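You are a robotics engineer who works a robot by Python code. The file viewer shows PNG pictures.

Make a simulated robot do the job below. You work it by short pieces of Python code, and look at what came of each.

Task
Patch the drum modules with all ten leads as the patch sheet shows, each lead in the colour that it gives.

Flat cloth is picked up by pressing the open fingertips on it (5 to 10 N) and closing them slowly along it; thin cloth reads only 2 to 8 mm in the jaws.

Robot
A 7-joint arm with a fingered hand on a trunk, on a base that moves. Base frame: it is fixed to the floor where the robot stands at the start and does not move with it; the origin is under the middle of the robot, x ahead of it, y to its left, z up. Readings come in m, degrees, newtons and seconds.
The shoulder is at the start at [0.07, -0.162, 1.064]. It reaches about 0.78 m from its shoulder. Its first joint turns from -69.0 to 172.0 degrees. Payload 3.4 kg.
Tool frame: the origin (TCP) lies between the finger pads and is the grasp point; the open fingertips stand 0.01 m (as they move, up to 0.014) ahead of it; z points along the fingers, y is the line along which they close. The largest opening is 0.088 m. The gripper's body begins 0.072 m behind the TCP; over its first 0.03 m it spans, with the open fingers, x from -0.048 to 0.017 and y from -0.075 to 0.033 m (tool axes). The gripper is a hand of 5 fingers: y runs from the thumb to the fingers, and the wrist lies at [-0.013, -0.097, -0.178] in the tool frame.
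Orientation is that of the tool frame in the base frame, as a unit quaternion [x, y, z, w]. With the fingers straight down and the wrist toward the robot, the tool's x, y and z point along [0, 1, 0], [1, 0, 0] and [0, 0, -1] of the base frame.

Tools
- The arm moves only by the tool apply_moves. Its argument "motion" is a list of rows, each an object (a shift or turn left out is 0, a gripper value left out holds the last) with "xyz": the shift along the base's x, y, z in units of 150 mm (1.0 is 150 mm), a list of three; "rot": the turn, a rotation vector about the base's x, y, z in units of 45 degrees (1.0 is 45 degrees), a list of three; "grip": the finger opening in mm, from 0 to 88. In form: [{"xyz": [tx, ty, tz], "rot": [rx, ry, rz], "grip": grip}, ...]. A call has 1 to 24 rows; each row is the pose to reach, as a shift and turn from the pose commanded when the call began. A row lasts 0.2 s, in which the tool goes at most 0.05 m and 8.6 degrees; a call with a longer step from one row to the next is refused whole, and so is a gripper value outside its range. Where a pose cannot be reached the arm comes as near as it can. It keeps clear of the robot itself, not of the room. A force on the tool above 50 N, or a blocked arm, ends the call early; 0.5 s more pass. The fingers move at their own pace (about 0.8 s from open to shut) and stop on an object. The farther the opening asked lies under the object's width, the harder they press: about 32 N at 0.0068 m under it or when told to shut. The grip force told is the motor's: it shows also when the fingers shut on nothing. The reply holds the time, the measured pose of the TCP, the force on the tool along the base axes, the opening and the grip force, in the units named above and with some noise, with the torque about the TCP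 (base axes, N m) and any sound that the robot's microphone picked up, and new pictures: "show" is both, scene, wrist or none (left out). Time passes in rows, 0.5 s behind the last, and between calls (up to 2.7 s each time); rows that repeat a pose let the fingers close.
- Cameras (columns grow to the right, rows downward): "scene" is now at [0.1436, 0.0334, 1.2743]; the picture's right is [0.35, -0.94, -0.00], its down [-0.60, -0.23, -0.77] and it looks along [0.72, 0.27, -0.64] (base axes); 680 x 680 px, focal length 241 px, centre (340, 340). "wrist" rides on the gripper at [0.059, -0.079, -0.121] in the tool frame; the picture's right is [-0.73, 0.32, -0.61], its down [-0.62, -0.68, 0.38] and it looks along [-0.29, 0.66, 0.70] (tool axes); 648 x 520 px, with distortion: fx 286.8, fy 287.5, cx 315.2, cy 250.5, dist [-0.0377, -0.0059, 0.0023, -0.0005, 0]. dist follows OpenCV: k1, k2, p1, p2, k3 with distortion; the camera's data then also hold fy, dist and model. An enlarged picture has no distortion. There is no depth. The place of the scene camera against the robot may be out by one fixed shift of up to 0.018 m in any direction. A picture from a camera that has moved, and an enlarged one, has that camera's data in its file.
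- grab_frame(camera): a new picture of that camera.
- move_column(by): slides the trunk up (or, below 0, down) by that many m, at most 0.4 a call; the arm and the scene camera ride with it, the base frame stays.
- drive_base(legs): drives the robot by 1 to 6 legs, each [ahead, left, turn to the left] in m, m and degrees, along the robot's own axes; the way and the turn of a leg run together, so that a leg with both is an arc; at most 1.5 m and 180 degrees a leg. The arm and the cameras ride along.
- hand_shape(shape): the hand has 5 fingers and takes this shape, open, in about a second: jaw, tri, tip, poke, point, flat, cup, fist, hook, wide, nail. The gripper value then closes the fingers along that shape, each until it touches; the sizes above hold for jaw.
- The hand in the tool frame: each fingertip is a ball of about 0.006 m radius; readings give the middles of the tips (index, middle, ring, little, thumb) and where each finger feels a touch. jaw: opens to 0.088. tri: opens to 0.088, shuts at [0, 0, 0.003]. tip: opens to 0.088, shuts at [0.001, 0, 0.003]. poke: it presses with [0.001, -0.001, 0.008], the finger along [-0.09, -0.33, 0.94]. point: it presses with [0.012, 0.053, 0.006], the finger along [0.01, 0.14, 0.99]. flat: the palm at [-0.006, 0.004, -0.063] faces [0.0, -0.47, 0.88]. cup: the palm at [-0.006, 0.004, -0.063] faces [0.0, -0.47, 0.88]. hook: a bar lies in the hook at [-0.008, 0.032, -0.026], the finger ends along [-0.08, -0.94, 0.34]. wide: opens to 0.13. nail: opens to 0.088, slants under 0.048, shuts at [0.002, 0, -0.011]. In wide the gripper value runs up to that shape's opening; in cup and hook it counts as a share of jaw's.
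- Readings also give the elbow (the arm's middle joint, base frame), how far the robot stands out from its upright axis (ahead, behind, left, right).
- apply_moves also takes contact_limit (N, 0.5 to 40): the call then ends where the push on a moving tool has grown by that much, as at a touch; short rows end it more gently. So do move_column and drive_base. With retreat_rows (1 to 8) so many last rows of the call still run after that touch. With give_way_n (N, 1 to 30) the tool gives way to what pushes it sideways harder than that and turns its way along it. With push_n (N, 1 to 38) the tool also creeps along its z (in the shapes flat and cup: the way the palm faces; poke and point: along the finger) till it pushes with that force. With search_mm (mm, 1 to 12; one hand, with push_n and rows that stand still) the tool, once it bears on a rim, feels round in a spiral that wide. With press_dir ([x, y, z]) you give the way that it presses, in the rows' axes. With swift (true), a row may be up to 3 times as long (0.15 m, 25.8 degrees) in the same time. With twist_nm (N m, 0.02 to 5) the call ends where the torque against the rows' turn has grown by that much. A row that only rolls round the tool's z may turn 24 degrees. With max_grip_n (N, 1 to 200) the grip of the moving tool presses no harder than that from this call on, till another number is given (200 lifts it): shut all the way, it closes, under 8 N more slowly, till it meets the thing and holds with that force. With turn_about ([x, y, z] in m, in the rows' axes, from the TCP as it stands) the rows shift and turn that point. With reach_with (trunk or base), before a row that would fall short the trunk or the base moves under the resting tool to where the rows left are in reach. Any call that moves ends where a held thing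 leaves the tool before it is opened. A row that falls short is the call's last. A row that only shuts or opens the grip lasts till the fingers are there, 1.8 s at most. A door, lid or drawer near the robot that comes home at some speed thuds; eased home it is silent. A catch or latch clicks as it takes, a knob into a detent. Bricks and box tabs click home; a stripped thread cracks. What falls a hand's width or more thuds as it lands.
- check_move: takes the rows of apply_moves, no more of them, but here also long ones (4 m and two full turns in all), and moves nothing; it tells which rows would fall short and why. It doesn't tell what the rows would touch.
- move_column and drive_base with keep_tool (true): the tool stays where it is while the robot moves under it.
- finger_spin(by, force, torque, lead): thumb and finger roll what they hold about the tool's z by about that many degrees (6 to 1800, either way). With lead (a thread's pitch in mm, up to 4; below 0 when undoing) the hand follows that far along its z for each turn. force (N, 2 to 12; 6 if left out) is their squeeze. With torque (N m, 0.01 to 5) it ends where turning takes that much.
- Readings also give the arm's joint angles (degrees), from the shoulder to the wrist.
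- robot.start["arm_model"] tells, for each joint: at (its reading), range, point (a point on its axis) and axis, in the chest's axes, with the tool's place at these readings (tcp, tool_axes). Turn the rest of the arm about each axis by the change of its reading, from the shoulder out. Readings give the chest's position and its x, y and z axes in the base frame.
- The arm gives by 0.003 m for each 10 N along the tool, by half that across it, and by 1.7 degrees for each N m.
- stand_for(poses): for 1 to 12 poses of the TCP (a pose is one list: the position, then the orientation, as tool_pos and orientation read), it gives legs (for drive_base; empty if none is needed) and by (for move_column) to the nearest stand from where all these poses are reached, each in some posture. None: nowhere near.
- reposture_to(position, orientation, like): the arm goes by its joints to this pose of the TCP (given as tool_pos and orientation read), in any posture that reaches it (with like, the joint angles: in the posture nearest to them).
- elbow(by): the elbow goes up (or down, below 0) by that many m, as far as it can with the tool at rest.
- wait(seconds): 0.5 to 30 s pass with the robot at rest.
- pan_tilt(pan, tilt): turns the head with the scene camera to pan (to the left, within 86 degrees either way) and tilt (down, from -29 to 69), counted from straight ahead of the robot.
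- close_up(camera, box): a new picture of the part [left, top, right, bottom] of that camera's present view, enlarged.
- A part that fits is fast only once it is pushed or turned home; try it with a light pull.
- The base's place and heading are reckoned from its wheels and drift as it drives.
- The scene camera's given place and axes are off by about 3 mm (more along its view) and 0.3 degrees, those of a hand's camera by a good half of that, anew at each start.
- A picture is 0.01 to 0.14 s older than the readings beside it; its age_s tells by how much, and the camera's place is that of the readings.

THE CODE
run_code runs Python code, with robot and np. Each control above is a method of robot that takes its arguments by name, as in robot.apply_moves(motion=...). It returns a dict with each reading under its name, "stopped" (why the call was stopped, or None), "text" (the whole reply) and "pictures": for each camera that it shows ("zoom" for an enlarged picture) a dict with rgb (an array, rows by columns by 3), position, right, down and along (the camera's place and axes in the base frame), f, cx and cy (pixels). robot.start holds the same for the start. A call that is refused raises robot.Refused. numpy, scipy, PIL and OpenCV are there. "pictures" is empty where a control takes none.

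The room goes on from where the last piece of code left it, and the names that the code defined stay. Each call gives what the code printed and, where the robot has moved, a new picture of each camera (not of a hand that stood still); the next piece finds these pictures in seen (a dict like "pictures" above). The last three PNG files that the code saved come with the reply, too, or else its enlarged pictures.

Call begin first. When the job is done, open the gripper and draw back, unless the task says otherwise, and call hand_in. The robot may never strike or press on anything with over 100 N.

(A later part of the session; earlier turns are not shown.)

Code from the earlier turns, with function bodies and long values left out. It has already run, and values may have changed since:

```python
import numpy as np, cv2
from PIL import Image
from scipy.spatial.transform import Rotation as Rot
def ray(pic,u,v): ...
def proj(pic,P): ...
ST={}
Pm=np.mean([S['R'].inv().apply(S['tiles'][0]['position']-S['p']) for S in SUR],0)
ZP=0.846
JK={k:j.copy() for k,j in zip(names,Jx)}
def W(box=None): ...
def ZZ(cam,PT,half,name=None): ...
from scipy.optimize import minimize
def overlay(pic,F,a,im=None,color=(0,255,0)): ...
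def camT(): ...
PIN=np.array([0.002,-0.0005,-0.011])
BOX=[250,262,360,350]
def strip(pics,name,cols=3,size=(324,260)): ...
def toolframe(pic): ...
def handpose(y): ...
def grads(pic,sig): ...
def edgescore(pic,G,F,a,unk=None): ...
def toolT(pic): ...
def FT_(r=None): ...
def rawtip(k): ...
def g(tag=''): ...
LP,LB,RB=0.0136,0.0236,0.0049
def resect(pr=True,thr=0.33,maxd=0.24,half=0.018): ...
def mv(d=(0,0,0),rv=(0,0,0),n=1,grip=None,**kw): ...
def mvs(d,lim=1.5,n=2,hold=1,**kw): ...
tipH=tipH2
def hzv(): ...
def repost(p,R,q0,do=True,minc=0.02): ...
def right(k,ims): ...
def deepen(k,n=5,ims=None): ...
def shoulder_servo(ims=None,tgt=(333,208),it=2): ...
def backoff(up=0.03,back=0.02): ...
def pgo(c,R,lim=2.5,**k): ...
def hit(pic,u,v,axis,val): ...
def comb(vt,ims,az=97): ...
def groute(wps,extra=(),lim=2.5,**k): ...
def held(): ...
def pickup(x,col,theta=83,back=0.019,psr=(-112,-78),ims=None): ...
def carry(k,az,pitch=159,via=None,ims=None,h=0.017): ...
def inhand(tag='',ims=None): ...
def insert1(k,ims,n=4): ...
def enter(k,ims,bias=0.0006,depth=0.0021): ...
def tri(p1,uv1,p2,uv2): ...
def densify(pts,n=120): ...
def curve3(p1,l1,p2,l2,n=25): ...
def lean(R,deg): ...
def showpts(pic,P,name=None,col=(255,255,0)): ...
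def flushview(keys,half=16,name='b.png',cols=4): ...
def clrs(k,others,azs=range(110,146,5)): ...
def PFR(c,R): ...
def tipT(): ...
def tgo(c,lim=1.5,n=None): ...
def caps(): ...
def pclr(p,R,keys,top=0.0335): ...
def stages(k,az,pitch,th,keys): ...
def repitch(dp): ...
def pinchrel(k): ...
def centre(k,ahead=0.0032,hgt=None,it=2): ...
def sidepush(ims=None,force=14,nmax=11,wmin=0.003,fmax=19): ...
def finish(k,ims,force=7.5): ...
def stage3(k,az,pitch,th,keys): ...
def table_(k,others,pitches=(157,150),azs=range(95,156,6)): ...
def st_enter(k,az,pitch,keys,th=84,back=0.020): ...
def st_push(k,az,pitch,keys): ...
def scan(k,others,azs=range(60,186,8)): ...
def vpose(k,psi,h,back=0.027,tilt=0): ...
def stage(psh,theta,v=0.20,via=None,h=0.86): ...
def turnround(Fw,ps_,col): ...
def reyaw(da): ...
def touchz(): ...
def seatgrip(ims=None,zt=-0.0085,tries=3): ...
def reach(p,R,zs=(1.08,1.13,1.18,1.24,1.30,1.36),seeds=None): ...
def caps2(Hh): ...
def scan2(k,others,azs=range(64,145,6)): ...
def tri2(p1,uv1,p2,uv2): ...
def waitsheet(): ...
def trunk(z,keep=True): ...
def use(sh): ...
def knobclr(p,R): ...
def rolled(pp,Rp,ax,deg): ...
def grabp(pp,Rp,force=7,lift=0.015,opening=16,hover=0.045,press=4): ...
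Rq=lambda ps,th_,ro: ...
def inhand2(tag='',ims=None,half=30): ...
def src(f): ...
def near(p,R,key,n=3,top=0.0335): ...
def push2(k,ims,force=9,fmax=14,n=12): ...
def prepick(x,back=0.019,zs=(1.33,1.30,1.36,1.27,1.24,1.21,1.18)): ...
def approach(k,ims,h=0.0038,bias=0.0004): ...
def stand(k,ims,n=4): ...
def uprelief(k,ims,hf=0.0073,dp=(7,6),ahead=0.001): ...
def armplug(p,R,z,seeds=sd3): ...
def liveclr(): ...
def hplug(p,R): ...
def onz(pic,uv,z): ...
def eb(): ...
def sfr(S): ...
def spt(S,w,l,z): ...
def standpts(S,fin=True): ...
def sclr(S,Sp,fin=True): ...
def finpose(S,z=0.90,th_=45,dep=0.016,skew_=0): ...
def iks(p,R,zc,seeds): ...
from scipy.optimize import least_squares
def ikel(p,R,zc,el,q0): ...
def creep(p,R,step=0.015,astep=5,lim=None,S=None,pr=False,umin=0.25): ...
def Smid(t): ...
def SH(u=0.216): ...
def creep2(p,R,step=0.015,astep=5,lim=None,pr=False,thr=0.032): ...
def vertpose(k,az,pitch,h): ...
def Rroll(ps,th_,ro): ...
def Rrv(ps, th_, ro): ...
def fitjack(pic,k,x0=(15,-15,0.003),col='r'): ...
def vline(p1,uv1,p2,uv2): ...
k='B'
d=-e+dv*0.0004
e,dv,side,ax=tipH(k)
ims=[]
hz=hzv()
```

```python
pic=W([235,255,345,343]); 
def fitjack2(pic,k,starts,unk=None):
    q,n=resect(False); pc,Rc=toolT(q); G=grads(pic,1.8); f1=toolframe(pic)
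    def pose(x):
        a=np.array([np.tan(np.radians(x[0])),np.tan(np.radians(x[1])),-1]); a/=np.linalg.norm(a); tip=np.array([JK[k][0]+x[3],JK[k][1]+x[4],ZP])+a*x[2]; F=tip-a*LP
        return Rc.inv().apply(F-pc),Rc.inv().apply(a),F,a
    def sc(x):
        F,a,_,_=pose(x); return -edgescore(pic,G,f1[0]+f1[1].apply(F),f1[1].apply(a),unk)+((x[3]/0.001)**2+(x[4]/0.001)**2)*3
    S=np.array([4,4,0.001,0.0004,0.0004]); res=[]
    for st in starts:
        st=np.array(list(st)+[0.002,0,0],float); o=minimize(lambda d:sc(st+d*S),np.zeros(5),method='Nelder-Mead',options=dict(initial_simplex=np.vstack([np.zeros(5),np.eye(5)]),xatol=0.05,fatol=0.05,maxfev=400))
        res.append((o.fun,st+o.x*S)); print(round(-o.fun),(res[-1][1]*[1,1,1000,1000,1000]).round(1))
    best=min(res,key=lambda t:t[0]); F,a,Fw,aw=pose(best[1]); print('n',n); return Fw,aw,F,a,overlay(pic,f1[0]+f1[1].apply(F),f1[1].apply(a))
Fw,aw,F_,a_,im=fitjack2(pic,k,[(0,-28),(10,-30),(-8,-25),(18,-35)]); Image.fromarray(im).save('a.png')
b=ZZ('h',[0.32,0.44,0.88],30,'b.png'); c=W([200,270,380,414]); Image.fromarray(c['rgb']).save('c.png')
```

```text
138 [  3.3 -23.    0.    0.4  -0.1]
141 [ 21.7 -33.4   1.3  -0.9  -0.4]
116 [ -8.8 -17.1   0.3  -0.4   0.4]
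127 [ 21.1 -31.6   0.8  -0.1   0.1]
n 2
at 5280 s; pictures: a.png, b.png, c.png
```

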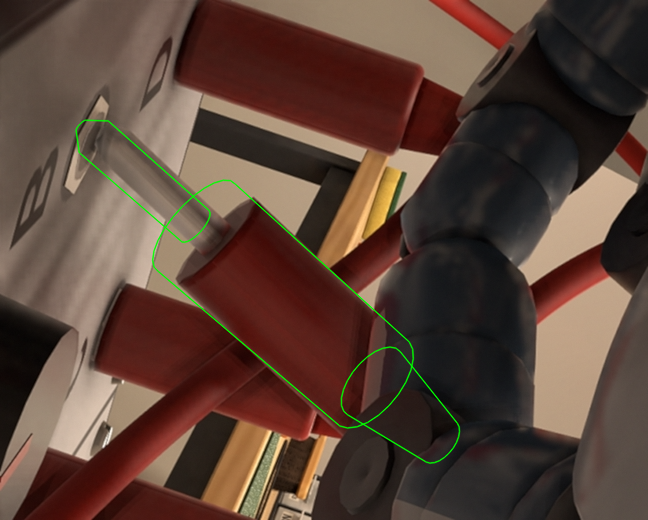

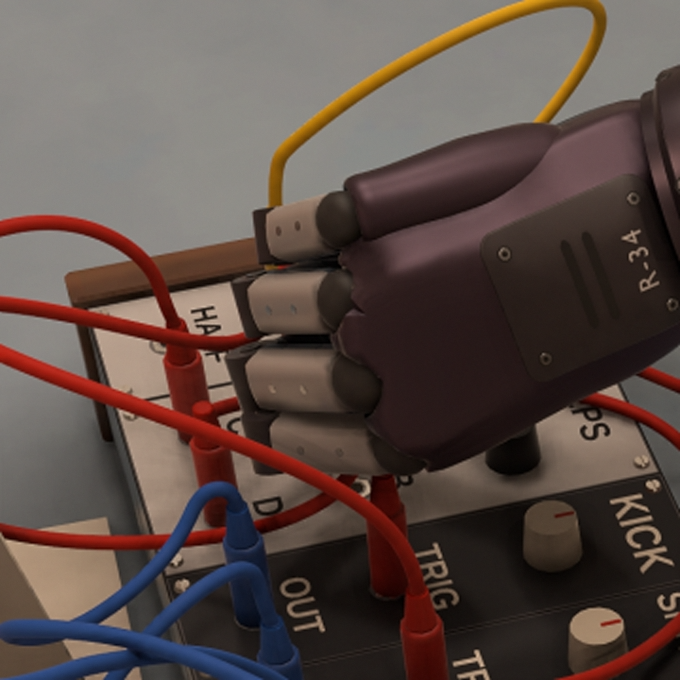

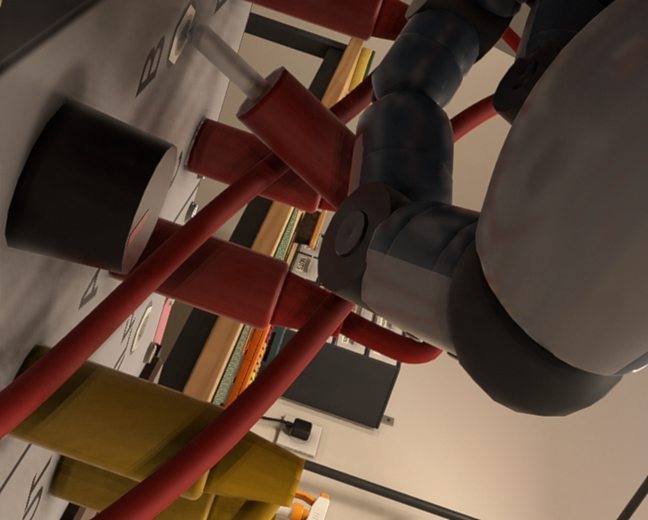

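```python
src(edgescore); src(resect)
q,n=resect(False); pc,Rc=toolT(q); f1=toolframe(pic)
unk=np.zeros(pic['rgb'].shape[:2],bool); unk[:,372:]=True
def pose5(x):
    a=np.array([np.tan(np.radians(x[0])),np.tan(np.radians(x[1])),-1]); a/=np.linalg.norm(a); tip=np.array([JK[k][0]+x[3],JK[k][1]+x[4],ZP-x[2]]); F=tip-a*LP
    return Rc.inv().apply(F-pc),Rc.inv().apply(a),F,a
res=[]
for sg in (2.0,):
    G=grads(pic,sg)
    def sc(x):
        F,a,_,_=pose5(x); return -edgescore(pic,G,f1[0]+f1[1].apply(F),f1[1].apply(a),unk)+((x[3]/0.002)**2+(x[4]/0.002)**2)*2
    S=np.array([4,4,0.0008,0.0006,0.0006])
    for st in [(0,-22),(6,-25),(12,-28),(18,-32),(24,-35)]:
        st=np.array(list(st)+[-0.0008,0,0],float); o=minimize(lambda d:sc(st+d*S),np.zeros(5),method='Nelder-Mead',options=dict(initial_simplex=np.vstack([np.zeros(5),np.eye(5)]),xatol=0.03,fatol=0.03,maxfev=600))
        res.append((o.fun,st+o.x*S)); print(round(-o.fun),(res[-1][1]*[1,1,1000,1000,1000]).round(1))
best=min(res,key=lambda t:t[0]); F_,a_,Fw,aw=pose5(best[1]); Image.fromarray(overlay(pic,f1[0]+f1[1].apply(F_),f1[1].apply(a_))).save('a.png'); print(F_,a_,Fw,aw)
```

```text
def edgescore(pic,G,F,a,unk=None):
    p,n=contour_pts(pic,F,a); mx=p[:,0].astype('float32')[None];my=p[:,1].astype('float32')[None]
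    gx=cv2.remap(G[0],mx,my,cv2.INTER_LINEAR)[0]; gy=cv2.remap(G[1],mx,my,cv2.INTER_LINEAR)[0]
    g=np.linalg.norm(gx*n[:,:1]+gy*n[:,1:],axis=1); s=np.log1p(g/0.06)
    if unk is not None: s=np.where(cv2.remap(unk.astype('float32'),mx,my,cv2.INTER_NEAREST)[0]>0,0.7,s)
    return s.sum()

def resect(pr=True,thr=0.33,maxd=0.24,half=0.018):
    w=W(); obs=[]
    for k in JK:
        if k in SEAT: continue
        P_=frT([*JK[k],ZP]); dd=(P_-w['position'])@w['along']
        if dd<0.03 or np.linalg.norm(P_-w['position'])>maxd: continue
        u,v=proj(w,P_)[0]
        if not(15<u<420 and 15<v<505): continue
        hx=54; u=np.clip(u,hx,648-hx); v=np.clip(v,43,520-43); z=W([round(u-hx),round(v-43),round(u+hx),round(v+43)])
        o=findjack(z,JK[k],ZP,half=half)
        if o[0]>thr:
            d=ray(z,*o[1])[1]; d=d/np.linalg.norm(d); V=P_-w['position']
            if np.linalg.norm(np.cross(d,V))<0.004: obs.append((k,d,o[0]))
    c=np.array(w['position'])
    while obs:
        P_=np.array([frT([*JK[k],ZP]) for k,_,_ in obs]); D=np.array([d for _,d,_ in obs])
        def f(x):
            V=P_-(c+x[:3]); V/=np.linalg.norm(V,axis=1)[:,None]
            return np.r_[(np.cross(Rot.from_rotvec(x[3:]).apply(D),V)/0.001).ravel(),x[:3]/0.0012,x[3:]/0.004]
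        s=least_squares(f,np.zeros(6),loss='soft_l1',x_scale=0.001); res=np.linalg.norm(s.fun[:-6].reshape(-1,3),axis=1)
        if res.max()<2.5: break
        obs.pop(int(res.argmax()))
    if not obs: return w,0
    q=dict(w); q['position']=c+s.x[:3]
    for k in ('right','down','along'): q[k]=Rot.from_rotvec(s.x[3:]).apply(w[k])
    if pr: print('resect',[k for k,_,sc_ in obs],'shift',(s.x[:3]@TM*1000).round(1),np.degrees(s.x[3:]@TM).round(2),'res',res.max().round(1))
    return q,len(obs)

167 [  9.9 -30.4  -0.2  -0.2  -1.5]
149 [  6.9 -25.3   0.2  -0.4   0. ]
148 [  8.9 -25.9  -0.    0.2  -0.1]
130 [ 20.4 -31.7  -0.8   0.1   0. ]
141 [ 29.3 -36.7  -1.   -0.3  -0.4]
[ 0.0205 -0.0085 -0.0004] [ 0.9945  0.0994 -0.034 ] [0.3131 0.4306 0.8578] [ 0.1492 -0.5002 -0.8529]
at 5280 s; pictures: a.png
```

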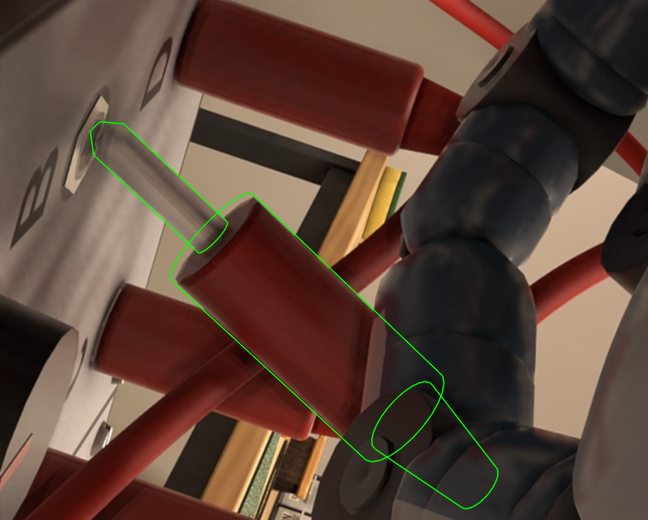

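```python
p0,R0=camT(); ft=np.array(ST['r']['fingertips']); M_=(ft[0]+ft[4])/2; print(M_)
Gt=F_-a_*0.0205; dT=Gt-np.array([0.0025,-0.0025,-0.0108]); print('tool shift',dT*1000,'world',R0.apply(dT)*1000)
print({a:round(b*1000,1) for a,b in pclr(p0+R0.apply(dT+[0,0,0.001]),R0,['KT','KO','D','A','C','IN','ST']).items()})
r=mvs(R0.apply([0,0,-0.003]),lim=0); r=mv(grip=17,n=4,max_grip_n=4); g('')
ims=[W([215,240,355,352])]
r=mvs(R0.apply([dT[0],dT[1],0]),lim=0,n=4); g(''); print(FT_().round(1)); ims.append(W([215,240,355,352]))
strip(ims,'a.png'); Image.fromarray(ims[-1]['rgb']).save('b.png')
```

```text
[ 0.0025 -0.0023 -0.0118]
tool shift [-2.3737 -8.0302 11.0778] world [ 0.1481 13.392  -3.6699]
{'KT': np.float64(7.6), 'KO': np.float64(8.4), 'D': np.float64(-0.1), 'A': np.float64(3.5), 'C': np.float64(20.3), 'IN': np.float64(6.9), 'ST': np.float64(34.1)}
 w 18.1 N 0.0 Fz 0.3 tips [ 2.1 15.4 -9.8] [  1.3 -15.4 -12.3] t None None
 w 18.1 N 0.1 Fz 0.5 tips [ 2.1 15.4 -9.8] [  1.3 -15.4 -12.3] t None None
[-0.8 -0.3  0.5]
at 5283 s; pictures: scene, wrist, a.png, b.png
```

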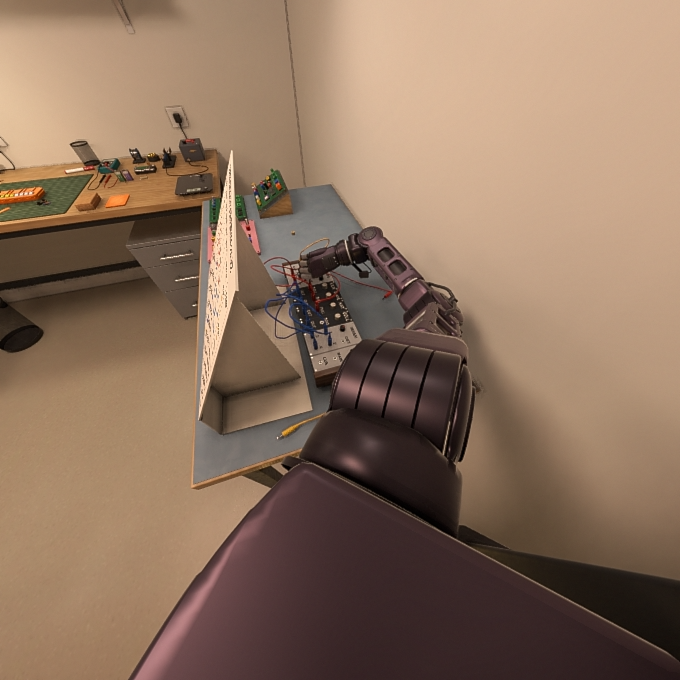

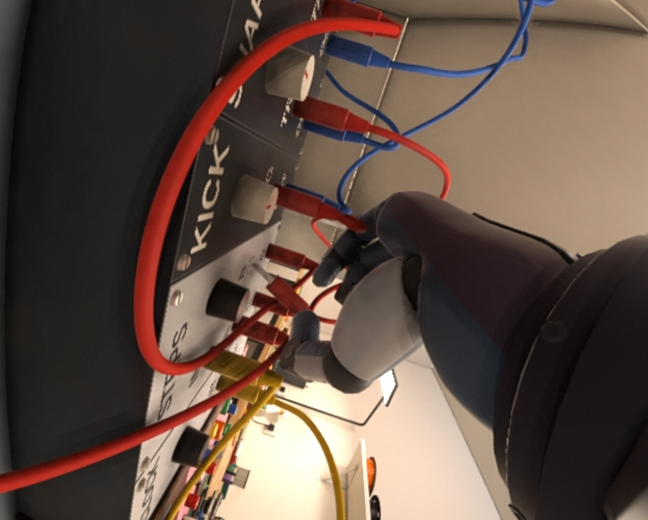

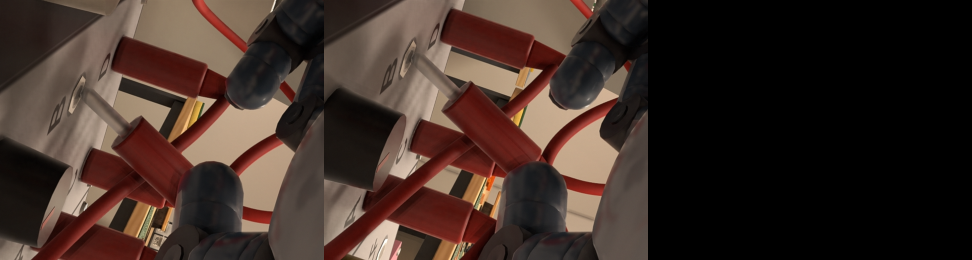

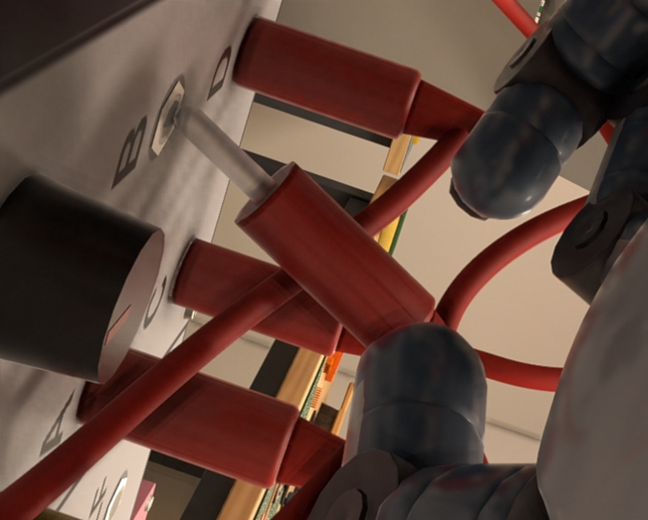

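```python
def fitlean(pic,k,starts,xcut=None,unk=None,sg=2.0):
    q,n=resect(False); pc,Rc=toolT(q); f1=toolframe(pic); G=grads(pic,sg)
    def pose5(x):
        a=np.array([np.tan(np.radians(x[0])),np.tan(np.radians(x[1])),-1]); a/=np.linalg.norm(a); tip=np.array([JK[k][0]+x[3],JK[k][1]+x[4],ZP-x[2]]); F=tip-a*LP
        return Rc.inv().apply(F-pc),Rc.inv().apply(a),F,a
    def sc(x):
        F,a,_,_=pose5(x); return -edgescore(pic,G,f1[0]+f1[1].apply(F),f1[1].apply(a),unk)+((x[3]/0.002)**2+(x[4]/0.002)**2)*2
    S=np.array([4,4,0.0008,0.0006,0.0006]); res=[]
    for st in starts:
        st=np.array(st,float); o=minimize(lambda d:sc(st+d*S),np.zeros(5),method='Nelder-Mead',options=dict(initial_simplex=np.vstack([np.zeros(5),np.eye(5)]),xatol=0.03,fatol=0.03,maxfev=500))
        res.append((o.fun,st+o.x*S)); print(round(-o.fun),(res[-1][1]*[1,1,1000,1000,1000]).round(1))
    best=min(res,key=lambda t:t[0]); F_,a_,Fw,aw=pose5(best[1]); return F_,a_,Fw,aw,overlay(pic,f1[0]+f1[1].apply(F_),f1[1].apply(a_))
pic=W([225,245,335,333]); unk=np.zeros(pic['rgb'].shape[:2],bool); unk[380:,380:]=True
F_,a_,Fw,aw,im=fitlean(pic,k,[(10,-30,0,0,-0.001),(4,-26,0,0,-0.001),(16,-32,0,0,-0.001),(10,-28,-0.0005,0,0)],unk=unk); Image.fromarray(im).save('a.png'); print(F_,a_)
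Gt=F_-a_*0.0215; print('tool shift',(Gt-np.array([0.002,-0.0005,-0.0108]))*1000)
```

```text
155 [  8.6 -27.6  -0.2   0.4  -1.3]
155 [  8.5 -27.8  -0.1  -0.   -1.2]
178 [ 19.8 -34.4  -0.1  -0.8  -1.4]
146 [  7.5 -27.3   0.1   0.1  -0.1]
[0.0229 0.0018 0.0054] [ 0.9861  0.0175 -0.1652]
tool shift [-0.2925  1.8852 19.7092]
at 5284 s; pictures: a.png
```

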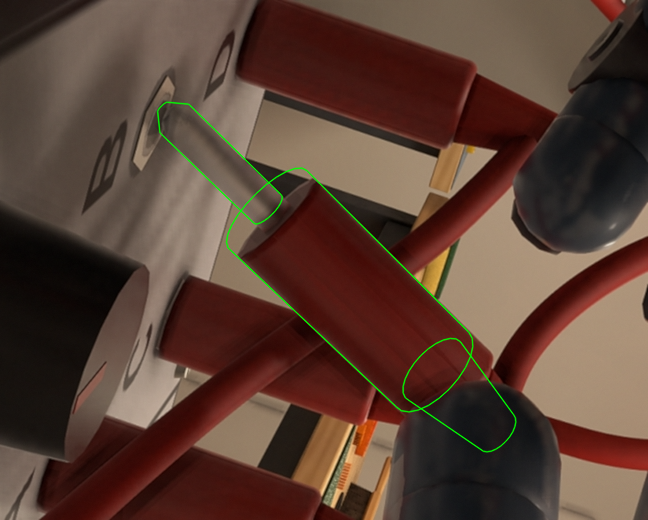

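```python
q,n=resect(False); pc,Rc=toolT(q); f1=toolframe(pic)
def tray(pic,uv):
    f=toolframe(pic); o,d=ray(pic,*uv); return f[1].inv().apply(o-f[0]),f[1].inv().apply(d/np.linalg.norm(d))
Jt=Rc.inv().apply(np.r_[JK[k],ZP]-pc); o,d=tray(pic,(172,116)); print('jack dist',np.linalg.norm(Jt-o),'miss',np.linalg.norm(np.cross(Jt-o,d)))
ims=[]
for lean in [(2,-23.5),(8,-27.5)]:
    a=np.array([np.tan(np.radians(lean[0])),np.tan(np.radians(lean[1])),-1]); a/=np.linalg.norm(a); at=Rc.inv().apply(a)
    def f(x):
        tip=o+d*x[0]; a2=Rot.from_rotvec(x[1:4]).apply(at); F=tip-a2*LP; out=[]
        for uv,pt in [((277,220),F)]:
            out+=list((proj(pic,f1[0]+f1[1].apply(pt))[0]-uv)/2)
        vw=F-o; vw/=np.linalg.norm(vw); n_=np.cross(a2,vw); n_/=np.linalg.norm(n_)
        for s in (1,-1):
            if (proj(pic,f1[0]+f1[1].apply(F+s*n_*RB))[0][1]<220): up=s
        out+=list((proj(pic,f1[0]+f1[1].apply(F+up*n_*RB))[0]-(313,180))/2)+list((proj(pic,f1[0]+f1[1].apply(F-up*n_*RB))[0]-(240,258))/2)+list((proj(pic,f1[0]+f1[1].apply(F-a2*LB+up*n_*RB))[0]-(492,360))/2)
        out+=[(x[0]-np.linalg.norm(Jt-o))/0.0015]+list(x[1:4]/0.3)
        return np.array(out)
    s=least_squares(f,[np.linalg.norm(Jt-o),0,0,0]); x_=s.x; tip=o+d*x_[0]; a_=Rot.from_rotvec(x_[1:4]).apply(at); F_=tip-a_*LP
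    print(s.fun.round(1),'tip',((pc+Rc.apply(tip)-np.r_[JK[k],ZP])*1000).round(1),'axis',Rc.apply(a_).round(3),'shift',((F_-a_*0.0215-np.array([0.002,-0.0005,-0.0108]))*1000).round(1))
    ims.append(overlay(pic,f1[0]+f1[1].apply(F_),f1[1].apply(a_)))
Image.fromarray(ims[-1]).save('a.png')
```

```text
jack dist 0.14975551720955563 miss 0.001604416419226992
[ 0.9  1.   2.3  1.6 -0.2  1.5 -0.5 -1.1  2.  -0.1  0.5 -0. ] tip [-3.3  0.1  0.6] axis [ 0.118 -0.506 -0.854] shift [-2.1 -0.7 16.9]
[ 0.9  1.   2.3  1.6 -0.2  1.5 -0.6 -1.1  1.9 -0.   0.1  0.1] tip [-3.3  0.1  0.6] axis [ 0.119 -0.507 -0.854] shift [-2.  -0.7 16.9]
at 5284 s; pictures: a.png
```

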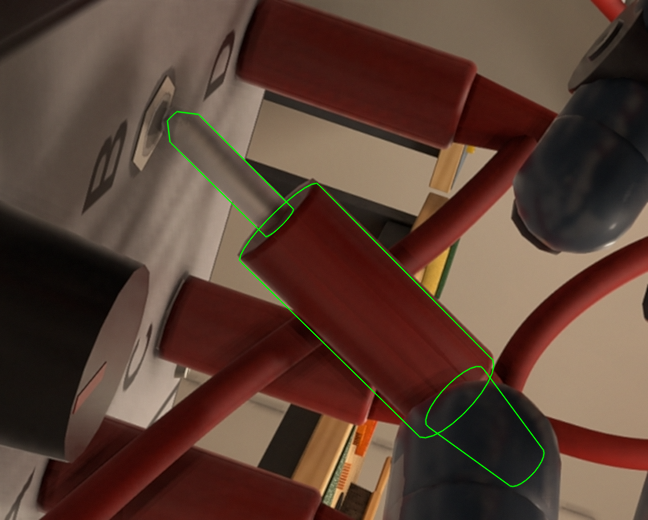

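```python
p0,R0=camT(); r=mv(grip=14,n=3,max_grip_n=4); g(''); ims=[]
for dz in ([-0.0015,-0.0005,0.009],[-0.001,0,0.0075]):
    r=mvs(R0.apply(dz),lim=2.5,n=4); g(''); print(FT_().round(1),r['stopped']); ims.append(W([225,245,345,341]))
    if r['stopped']: break
print(R0.inv().apply(camT()[0]-p0)*1000); strip(ims,'a.png'); Image.fromarray(ims[-1]['rgb']).save('b.png')
```

```text
w 15.1 N 0.0 Fz -0.1 tips [  2.1  13.2 -11.3] [  2.  -12.7 -11.2] t None None
 w 14.0 N 0.1 Fz 0.0 tips [ 1.2 12.9 -9.3] [  2.5 -14.4 -10.8] t None None
[-0.  -0.5  0. ] None
 w 14.6 N 0.1 Fz 1.9 tips [ 1.2 12.9 -9.3] [  2.5 -14.4 -10.8] t None [  0.  -40.2 -18.6]
[ 0.  -1.7  1.9] stopped in row 5: the force on the tool changed by as much as was asked; the commanded pose now lies on the row's line, as far along as the tool got
[-1.4778  0.3432 14.0223]
at 5287 s; pictures: scene, wrist, a.png, b.png
```

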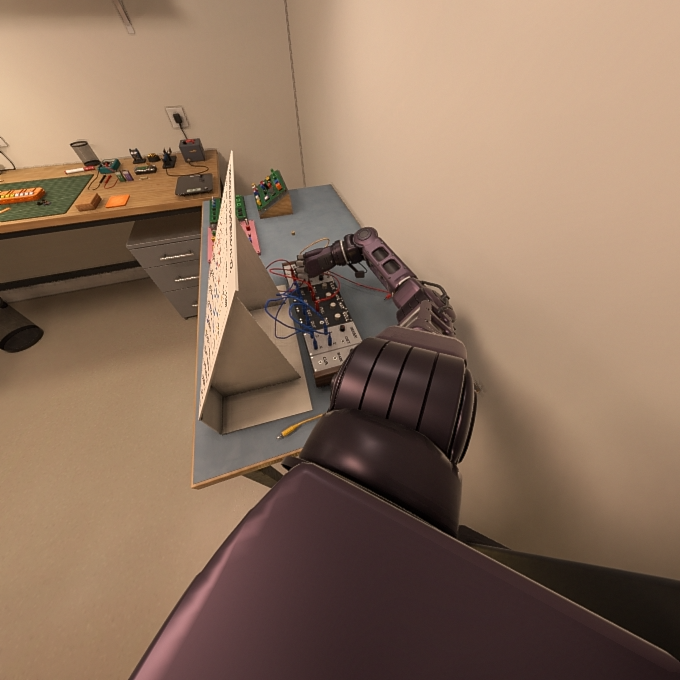

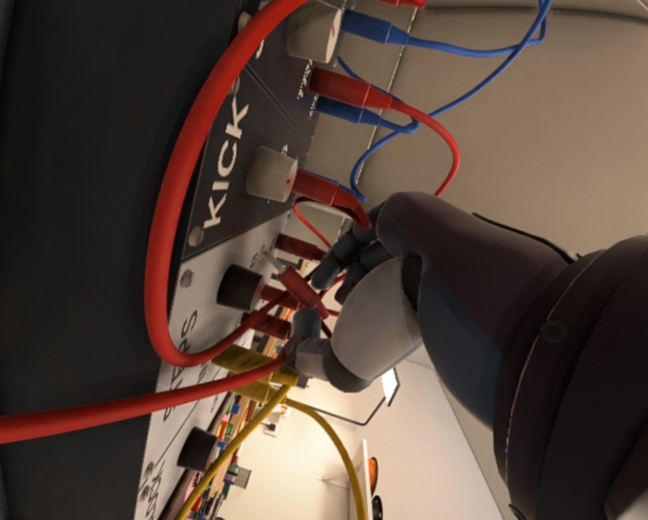

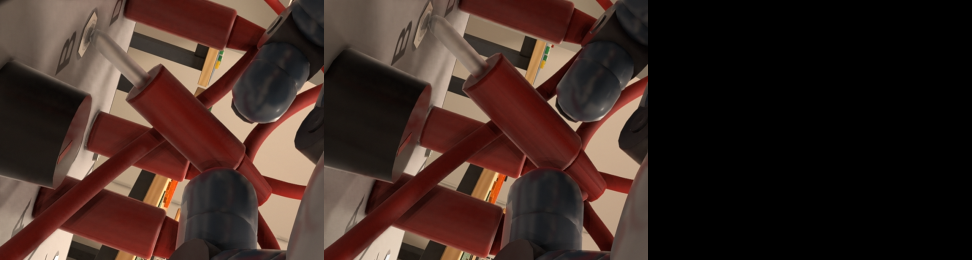

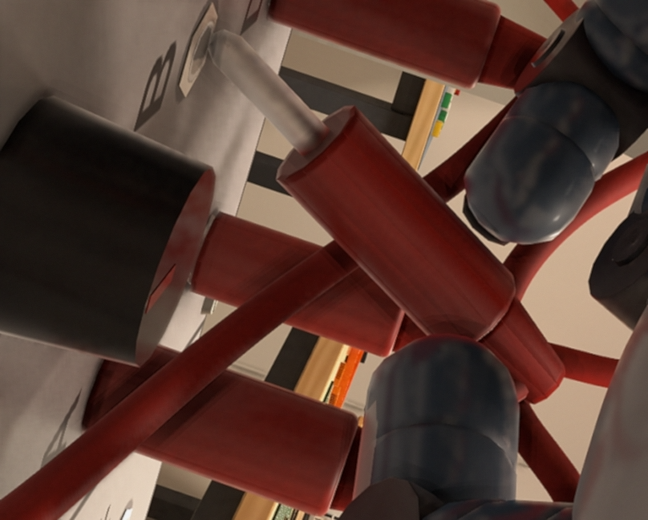

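```python
def lmfit(pic,tipuv,faceuv,upuv,lowuv,rearuv,at,dist,sd=0.003):
    f1=toolframe(pic); o,d=tray(pic,tipuv)
    def f(x):
        tip=o+d*x[0]; a2=Rot.from_rotvec(x[1:4]).apply(at); F=tip-a2*LP; P_=lambda p:proj(pic,f1[0]+f1[1].apply(p))[0]
        vw=F-o; vw/=np.linalg.norm(vw); n_=np.cross(a2,vw); n_/=np.linalg.norm(n_)
        if np.linalg.norm(P_(F+n_*RB)-upuv)>np.linalg.norm(P_(F-n_*RB)-upuv): n_=-n_
        return np.r_[(P_(F)-faceuv)/2,(P_(F+n_*RB)-upuv)/2,(P_(F-n_*RB)-lowuv)/2,(P_(F-a2*LB+n_*RB)-rearuv)/2,(x[0]-dist)/sd,x[1:4]/0.15]
    s=least_squares(f,[dist,0,0,0]); x_=s.x; tip=o+d*x_[0]; a_=Rot.from_rotvec(x_[1:4]).apply(at); F_=tip-a_*LP
    print('res',s.fun.round(1)); return F_,a_,overlay(pic,f1[0]+f1[1].apply(F_),f1[1].apply(a_))
pic=ims[-1]; q,n=resect(False); pc,Rc=toolT(q); Jt=Rc.inv().apply(np.r_[JK[k],ZP]-pc)
F_,a_,im=lmfit(pic,(216,40),(317,142),(354,107),(279,180),(514,280),a_,np.linalg.norm(Jt-Pm)+0.002); Image.fromarray(im).save('a.png')
ft=np.array(ST['r']['fingertips']); M_=(ft[0]+ft[4])/2; t_=(F_-M_)@a_
print(n,'tip',((pc+Rc.apply(F_+a_*LP)-np.r_[JK[k],ZP])*1000).round(1),'axis',Rc.apply(a_).round(3),'back',t_,'off',((F_-a_*t_-M_)*1000).round(1))
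```

```text
res [-0.4  1.2  0.1  0.5 -0.6  0.5  0.4 -0.8  1.1 -0.   0.3 -0.1]
1 tip [-5.3  0.6  0.2] axis [ 0.153 -0.524 -0.838] back 0.020741831359821626 off [0.2 1.3 4.8]
at 5289 s; pictures: a.png
```

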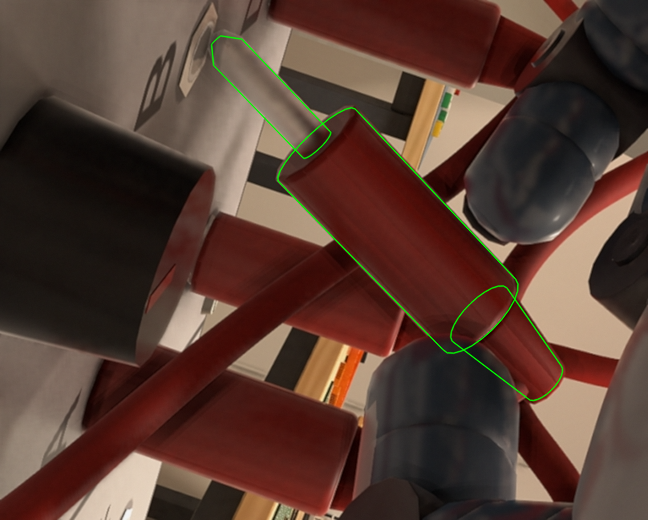

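```python
KS=['KT','KO','D','A','C','IN','ST']
print('now',{a:round(b*1000,1) for a,b in pclr(pc,Rc,KS).items()})
Fw=pc+Rc.apply(F_-0.001*(F_-Pm)/np.linalg.norm(F_-Pm)); aw=Rc.apply(a_); PM=np.array([0.002,-0.0007,-0.0105])
hz=hzv(); sd_=np.cross([0,0,1],hz); out=[]
for back in (0.0205,0.027):
  for daz in (-14,-9,-4,0,5):
    for dp in (0,-6,-12,-18):
      for ro in (-8,-4,0,4,8):
        Rn=Rot.from_rotvec([0,0,daz],degrees=True)*Rot.from_rotvec(sd_*-dp,degrees=True)*Rot.from_rotvec(hz*ro,degrees=True)*Rc
        pn=Fw-aw*back-Rn.apply(PM); c_=pclr(pn,Rn,KS); kk=min(c_,key=c_.get)
        out.append((round(c_[kk]*1000,1),kk,back,daz,dp,ro,round(np.degrees(Rn.inv().apply(aw)[1])),round(np.degrees(np.arcsin(-Rn.apply([0,0,1])[2])))))
for back in (0.0205,0.027):
    for o_ in sorted([o for o in out if o[2]==back],reverse=True)[:8]: print(o_)
    print([o for o in out if o[2]==back and o[3:6]==(0,0,0)])
```

```text
now {'KT': np.float64(7.5), 'KO': np.float64(9.6), 'D': np.float64(1.5), 'A': np.float64(3.7), 'C': np.float64(21.2), 'IN': np.float64(5.4), 'ST': np.float64(34.4)}
(np.float64(-0.4), 'A', 0.0205, 5, -18, 8, 1, 45)
(np.float64(-0.5), 'A', 0.0205, 5, -12, 8, 2, 39)
(np.float64(-0.7), 'D', 0.0205, 0, 0, 8, 0, 27)
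(np.float64(-0.7), 'A', 0.0205, 5, -6, 8, 2, 33)
(np.float64(-0.7), 'A', 0.0205, 5, -12, 4, 5, 40)
(np.float64(-0.8), 'A', 0.0205, 5, 0, 8, 2, 27)
(np.float64(-0.8), 'A', 0.0205, 5, 0, -8, 16, 27)
(np.float64(-0.8), 'A', 0.0205, 5, -6, 4, 5, 34)
[(np.float64(-2.3), 'D', 0.0205, 0, 0, 0, 6, 28)]
(np.float64(0.6), 'A', 0.027, -14, -18, 8, -9, 45)
(np.float64(0.4), 'A', 0.027, -14, -12, 8, -8, 39)
(np.float64(0.3), 'A', 0.027, -14, -6, 8, -8, 33)
(np.float64(0.3), 'A', 0.027, -14, -18, 4, -5, 46)
(np.float64(0.2), 'A', 0.027, -14, -6, 4, -5, 34)
(np.float64(0.2), 'A', 0.027, -14, -12, 4, -5, 40)
(np.float64(0.1), 'A', 0.027, -14, 0, 8, -8, 27)
(np.float64(0.1), 'A', 0.027, -14, -18, 0, -1, 46)
[(np.float64(-2.9), 'A', 0.027, 0, 0, 0, 6, 28)]
at 5289 s; pictures: none, as the robot has not moved
```

```python
p0,R0=camT(); ims=[]
r=mvs(R0.apply([-0.0005,0.001,0.0015]),lim=0,n=2); g(''); print(FT_().round(1)); ims.append(W([225,245,345,341]))
r=mv(grip=0,n=8,max_grip_n=4); g('closed'); print(FT_().round(1)); ims.append(W([225,245,345,341]))
strip(ims,'a.png'); Image.fromarray(ims[-1]['rgb']).save('b.png')
```

```text
w 14.6 N 0.1 Fz 1.1 tips [ 1.2 12.9 -9.3] [  2.5 -14.4 -10.8] t [ -0.2  30.5 -15.6] [  1.3 -39.8 -19.1]
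[ 1.9 -3.1  1.1]
closed w 4.5 N 3.8 Fz 1.8 tips [ 3.7  6.8 -9.4] [  2.2 -10.7 -12.6] t [ 0.8  3.5 -6.4] [ 5.2 -7.6 -6.7]
[ 0.3 -2.4  1.8]
at 5292 s; pictures: scene, wrist, a.png, b.png
```

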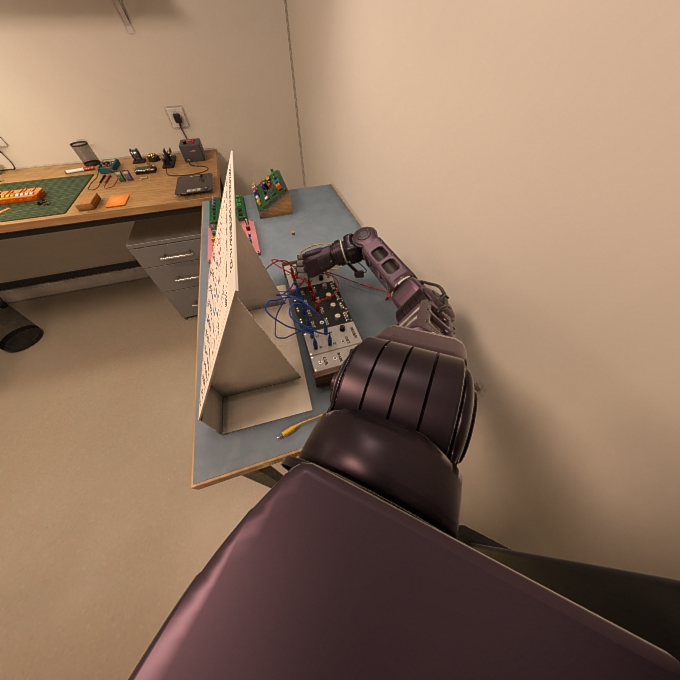

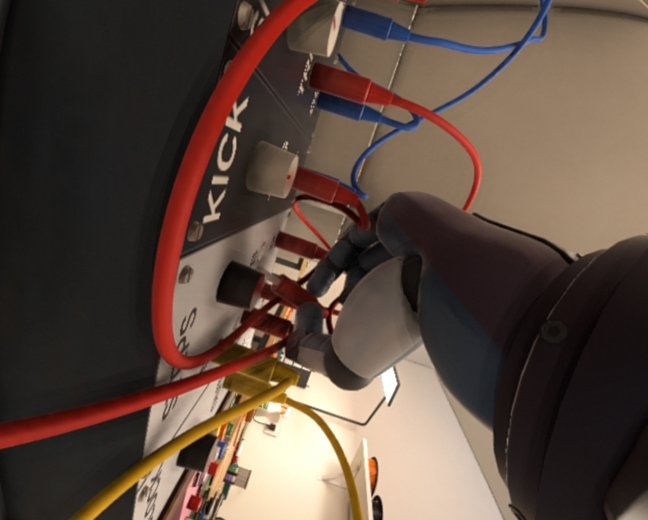

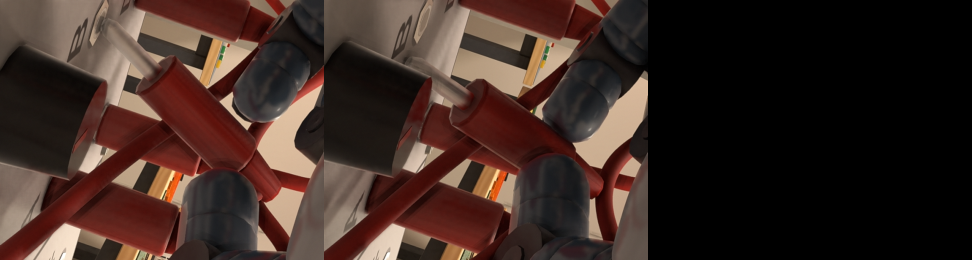

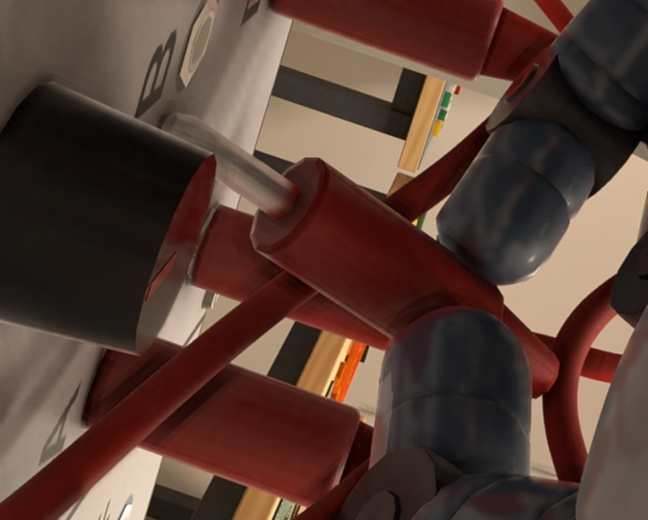

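```python
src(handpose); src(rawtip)
pic=ims[-1]
def lmhand(pic,tipuv,faceuv,upuv,lowuv,rearuv,a0,dc=0.0106):
    f1=toolframe(pic); o,d=tray(pic,tipuv); ft=np.array(ST['r']['fingertips']); P_=lambda p:proj(pic,f1[0]+f1[1].apply(p))[0]
    def f(x):
        tip=x[:3]; a2=Rot.from_rotvec(x[3:6]).apply(a0); F=tip-a2*LP
        vw=F-o; vw/=np.linalg.norm(vw); n_=np.cross(a2,vw); n_/=np.linalg.norm(n_)
        if np.linalg.norm(P_(F+n_*RB)-upuv)>np.linalg.norm(P_(F-n_*RB)-upuv): n_=-n_
        di=[np.linalg.norm(np.cross(ft[i]-F,a2)) for i in (0,4)]
        return np.r_[(P_(tip)-tipuv)/3,(P_(F)-faceuv)/2,(P_(F+n_*RB)-upuv)/2,(P_(F-n_*RB)-lowuv)/2,(P_(F-a2*LB+n_*RB)-rearuv)/2,(np.array(di)-dc)/0.001,x[3:6]/0.5]
    s=least_squares(f,np.r_[o+d*0.135,0,0,0],x_scale=[.001]*3+[.05]*3); x_=s.x; a_=Rot.from_rotvec(x_[3:6]).apply(a0); F_=x_[:3]-a_*LP
    print('res',s.fun.round(1)); return F_,a_,overlay(pic,f1[0]+f1[1].apply(F_),f1[1].apply(a_))
a0=np.array([0.9,-0.25,-0.3]); a0/=np.linalg.norm(a0)
F_,a_,im=lmhand(pic,(170,121),(285,203),(318,157),(252,247),(502,288),a0); Image.fromarray(im).save('a.png')
pcn,Rcn=camT(); print(F_,a_,'tip',((pcn+Rcn.apply(F_+a_*LP)+ST['reg']-np.r_[JK[k],ZP])*1000).round(1),'axis',Rcn.apply(a_).round(3))
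```

```text
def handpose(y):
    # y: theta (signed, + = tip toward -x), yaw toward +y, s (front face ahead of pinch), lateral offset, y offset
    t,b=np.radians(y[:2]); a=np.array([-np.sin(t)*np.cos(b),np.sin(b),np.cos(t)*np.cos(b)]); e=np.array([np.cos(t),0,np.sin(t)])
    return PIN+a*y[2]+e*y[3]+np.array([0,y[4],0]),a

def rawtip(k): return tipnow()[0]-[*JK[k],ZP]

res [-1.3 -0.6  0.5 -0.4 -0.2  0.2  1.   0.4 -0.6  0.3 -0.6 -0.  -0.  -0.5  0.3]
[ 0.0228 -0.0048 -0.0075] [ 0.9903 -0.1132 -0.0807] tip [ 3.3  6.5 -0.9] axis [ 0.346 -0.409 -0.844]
at 5292 s; pictures: a.png
```

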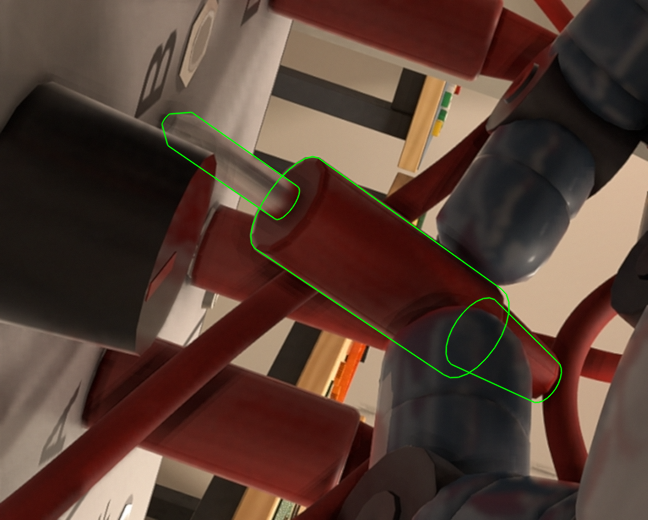

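```python
def yfrom(F,a):
    b=np.arcsin(a[1]); t=np.arctan2(-a[0],a[2]); e=np.array([np.cos(t),0,np.sin(t)]); s=np.linalg.solve(np.c_[a,e,[0,1,0]],F-PIN); return np.array([np.degrees(t),np.degrees(b),*s])
ST['y']=yfrom(F_,a_); print(ST['y'])
mvs([-0.0008,-0.0015,0.0035],lim=0,n=2,hold=0); mvs([-0.0028,-0.0052,0.0],lim=0,n=2); g(''); print(FT_().round(1))
e,dv,side,ax=tipH(k)
pic=W([225,245,345,341]); f1=toolframe(pic); Image.fromarray(overlay(pic,f1[0]+f1[1].apply(F_),f1[1].apply(a_))).save('a.png')
z=ZZ('w',[*JK[k],ZP+0.004],18); Image.fromarray(z['rgb']).save('b.png')
```

```text
[-94.6607  -6.4992   0.0205  -0.0052  -0.002 ]
 w 4.4 N 3.7 Fz 1.5 tips [ 3.7  6.8 -9.4] [  2.2 -10.7 -12.6] t [ 1.4  3.  -5.9] [ 3.1 -5.  -7.1]
[1.  0.9 1.5]
tip [-0.6 -1.2  2.1] depth 0.2 side 1.4 n 1 reg [ 1.1 -0.9 -1. ] axis [ 19.9 -23.4] camz 29
at 5294 s; pictures: scene, wrist, a.png, b.png
```

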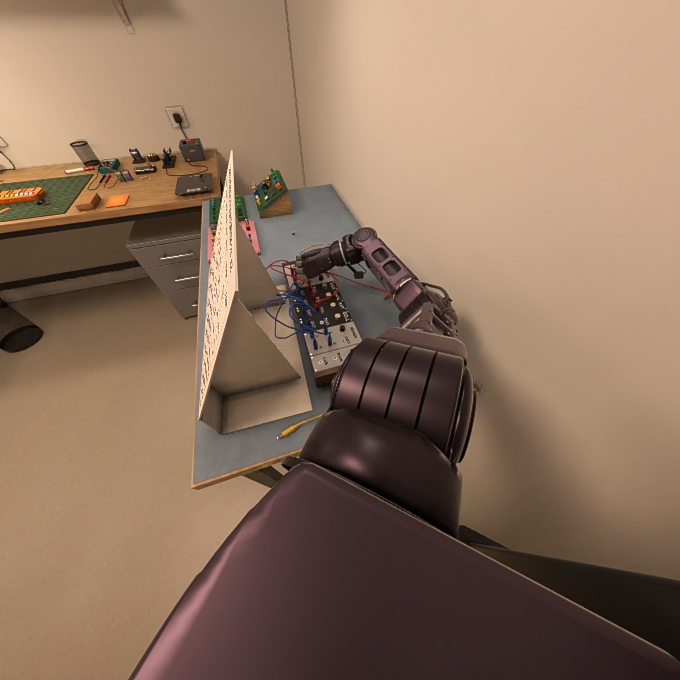

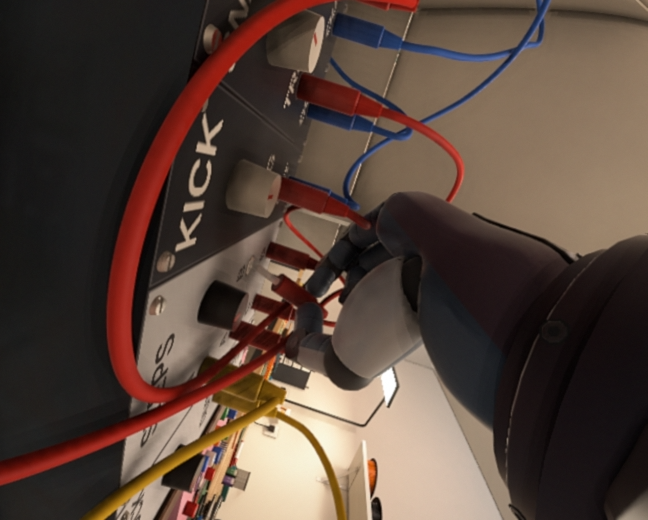

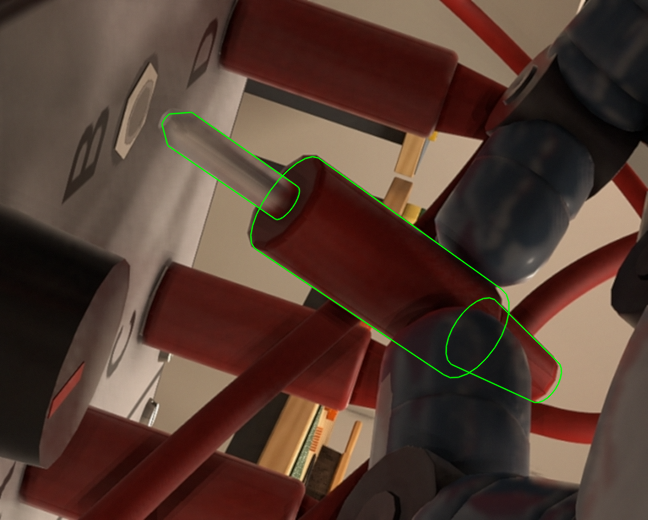

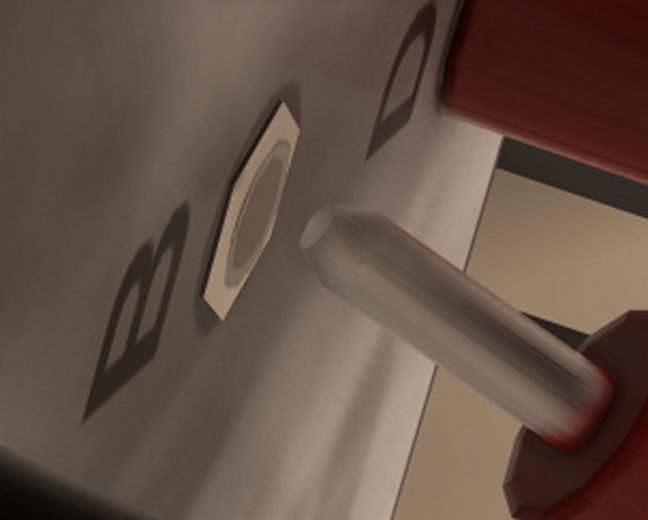

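```python
ims=[]
for i in range(2):
    r=mv([0,0,-0.0014],n=2); print(FT_().round(1),r['grip_width'],end=' | '); ims.append(ZZ('w',[*JK[k],ZP+0.004],18))
g(''); strip(ims,'a.png'); Image.fromarray(ims[-1]['rgb']).save('b.png')
```

```text
[ 1.1 -0.6  1. ] 0.0044 | [ 0.5 -1.3  1.5] 0.0044 |  w 4.4 N 4.2 Fz 1.5 tips [ 3.7  6.8 -9.4] [  2.2 -10.7 -12.6] t [ 1.7  3.  -5.8] [ 3.6 -7.5 -7.2]
at 5295 s; pictures: scene, wrist, a.png, b.png
```

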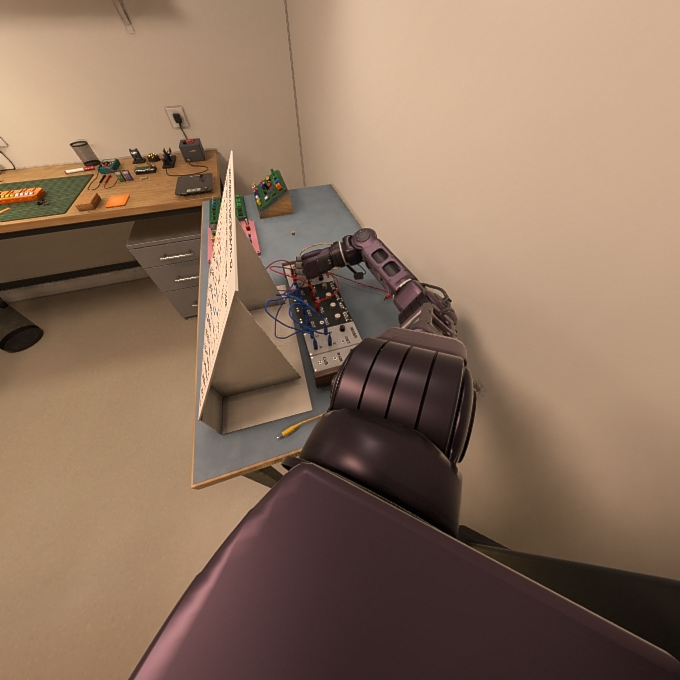

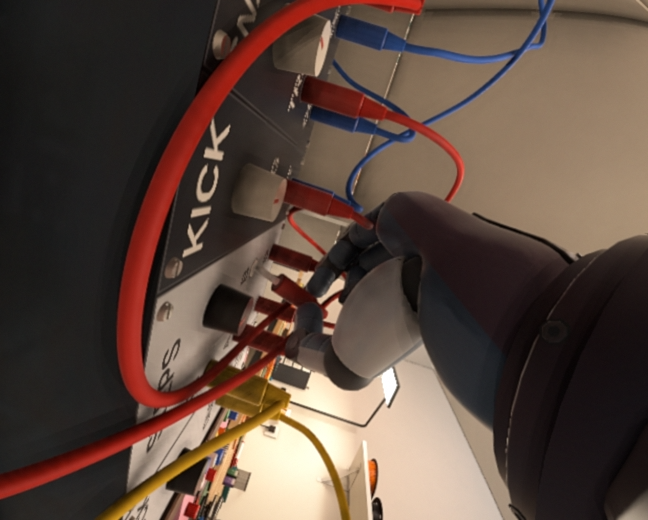

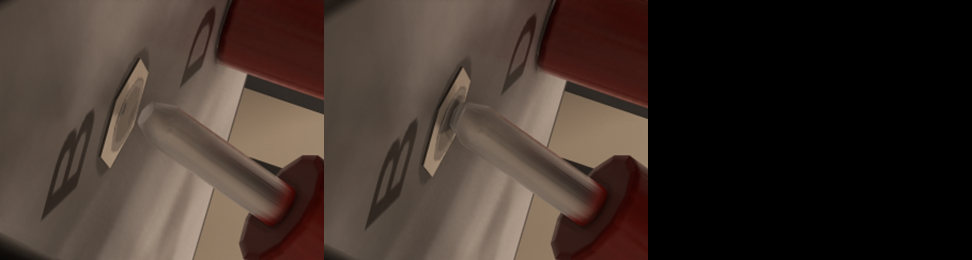

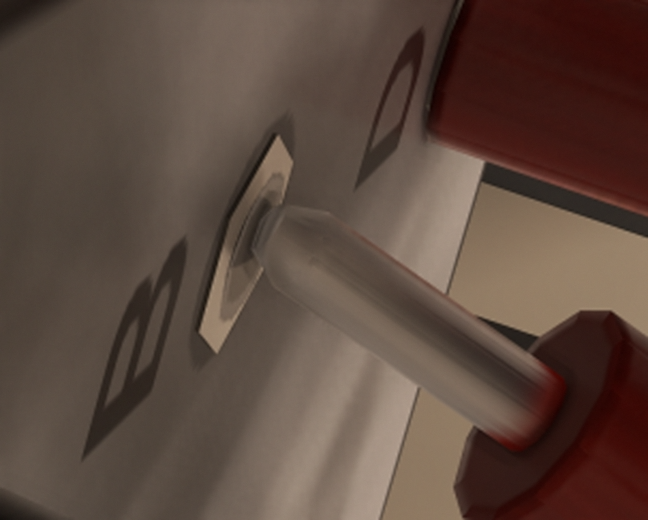

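```python
ims=[]
for d in ([0.0008,0.0,-0.0009],[0.0005,-0.0004,-0.0009]):
    r=mv(d,n=2); print(FT_().round(1),r['grip_width'],end=' | '); ims.append(ZZ('w',[*JK[k],ZP+0.004],18))
g(''); ims.append(W([225,245,345,341])); strip(ims,'a.png'); Image.fromarray(ims[-2]['rgb']).save('b.png')
```

```text
[-0.3 -0.8  2.5] 0.0044 | [-1.2  0.8  2.6] 0.0044 |  w 4.4 N 4.1 Fz 2.6 tips [ 3.7  6.8 -9.4] [  2.2 -10.7 -12.6] t [ 0.7  3.1 -6.5] [ 2.6 -6.8 -6.5]
at 5296 s; pictures: scene, wrist, a.png, b.png
```

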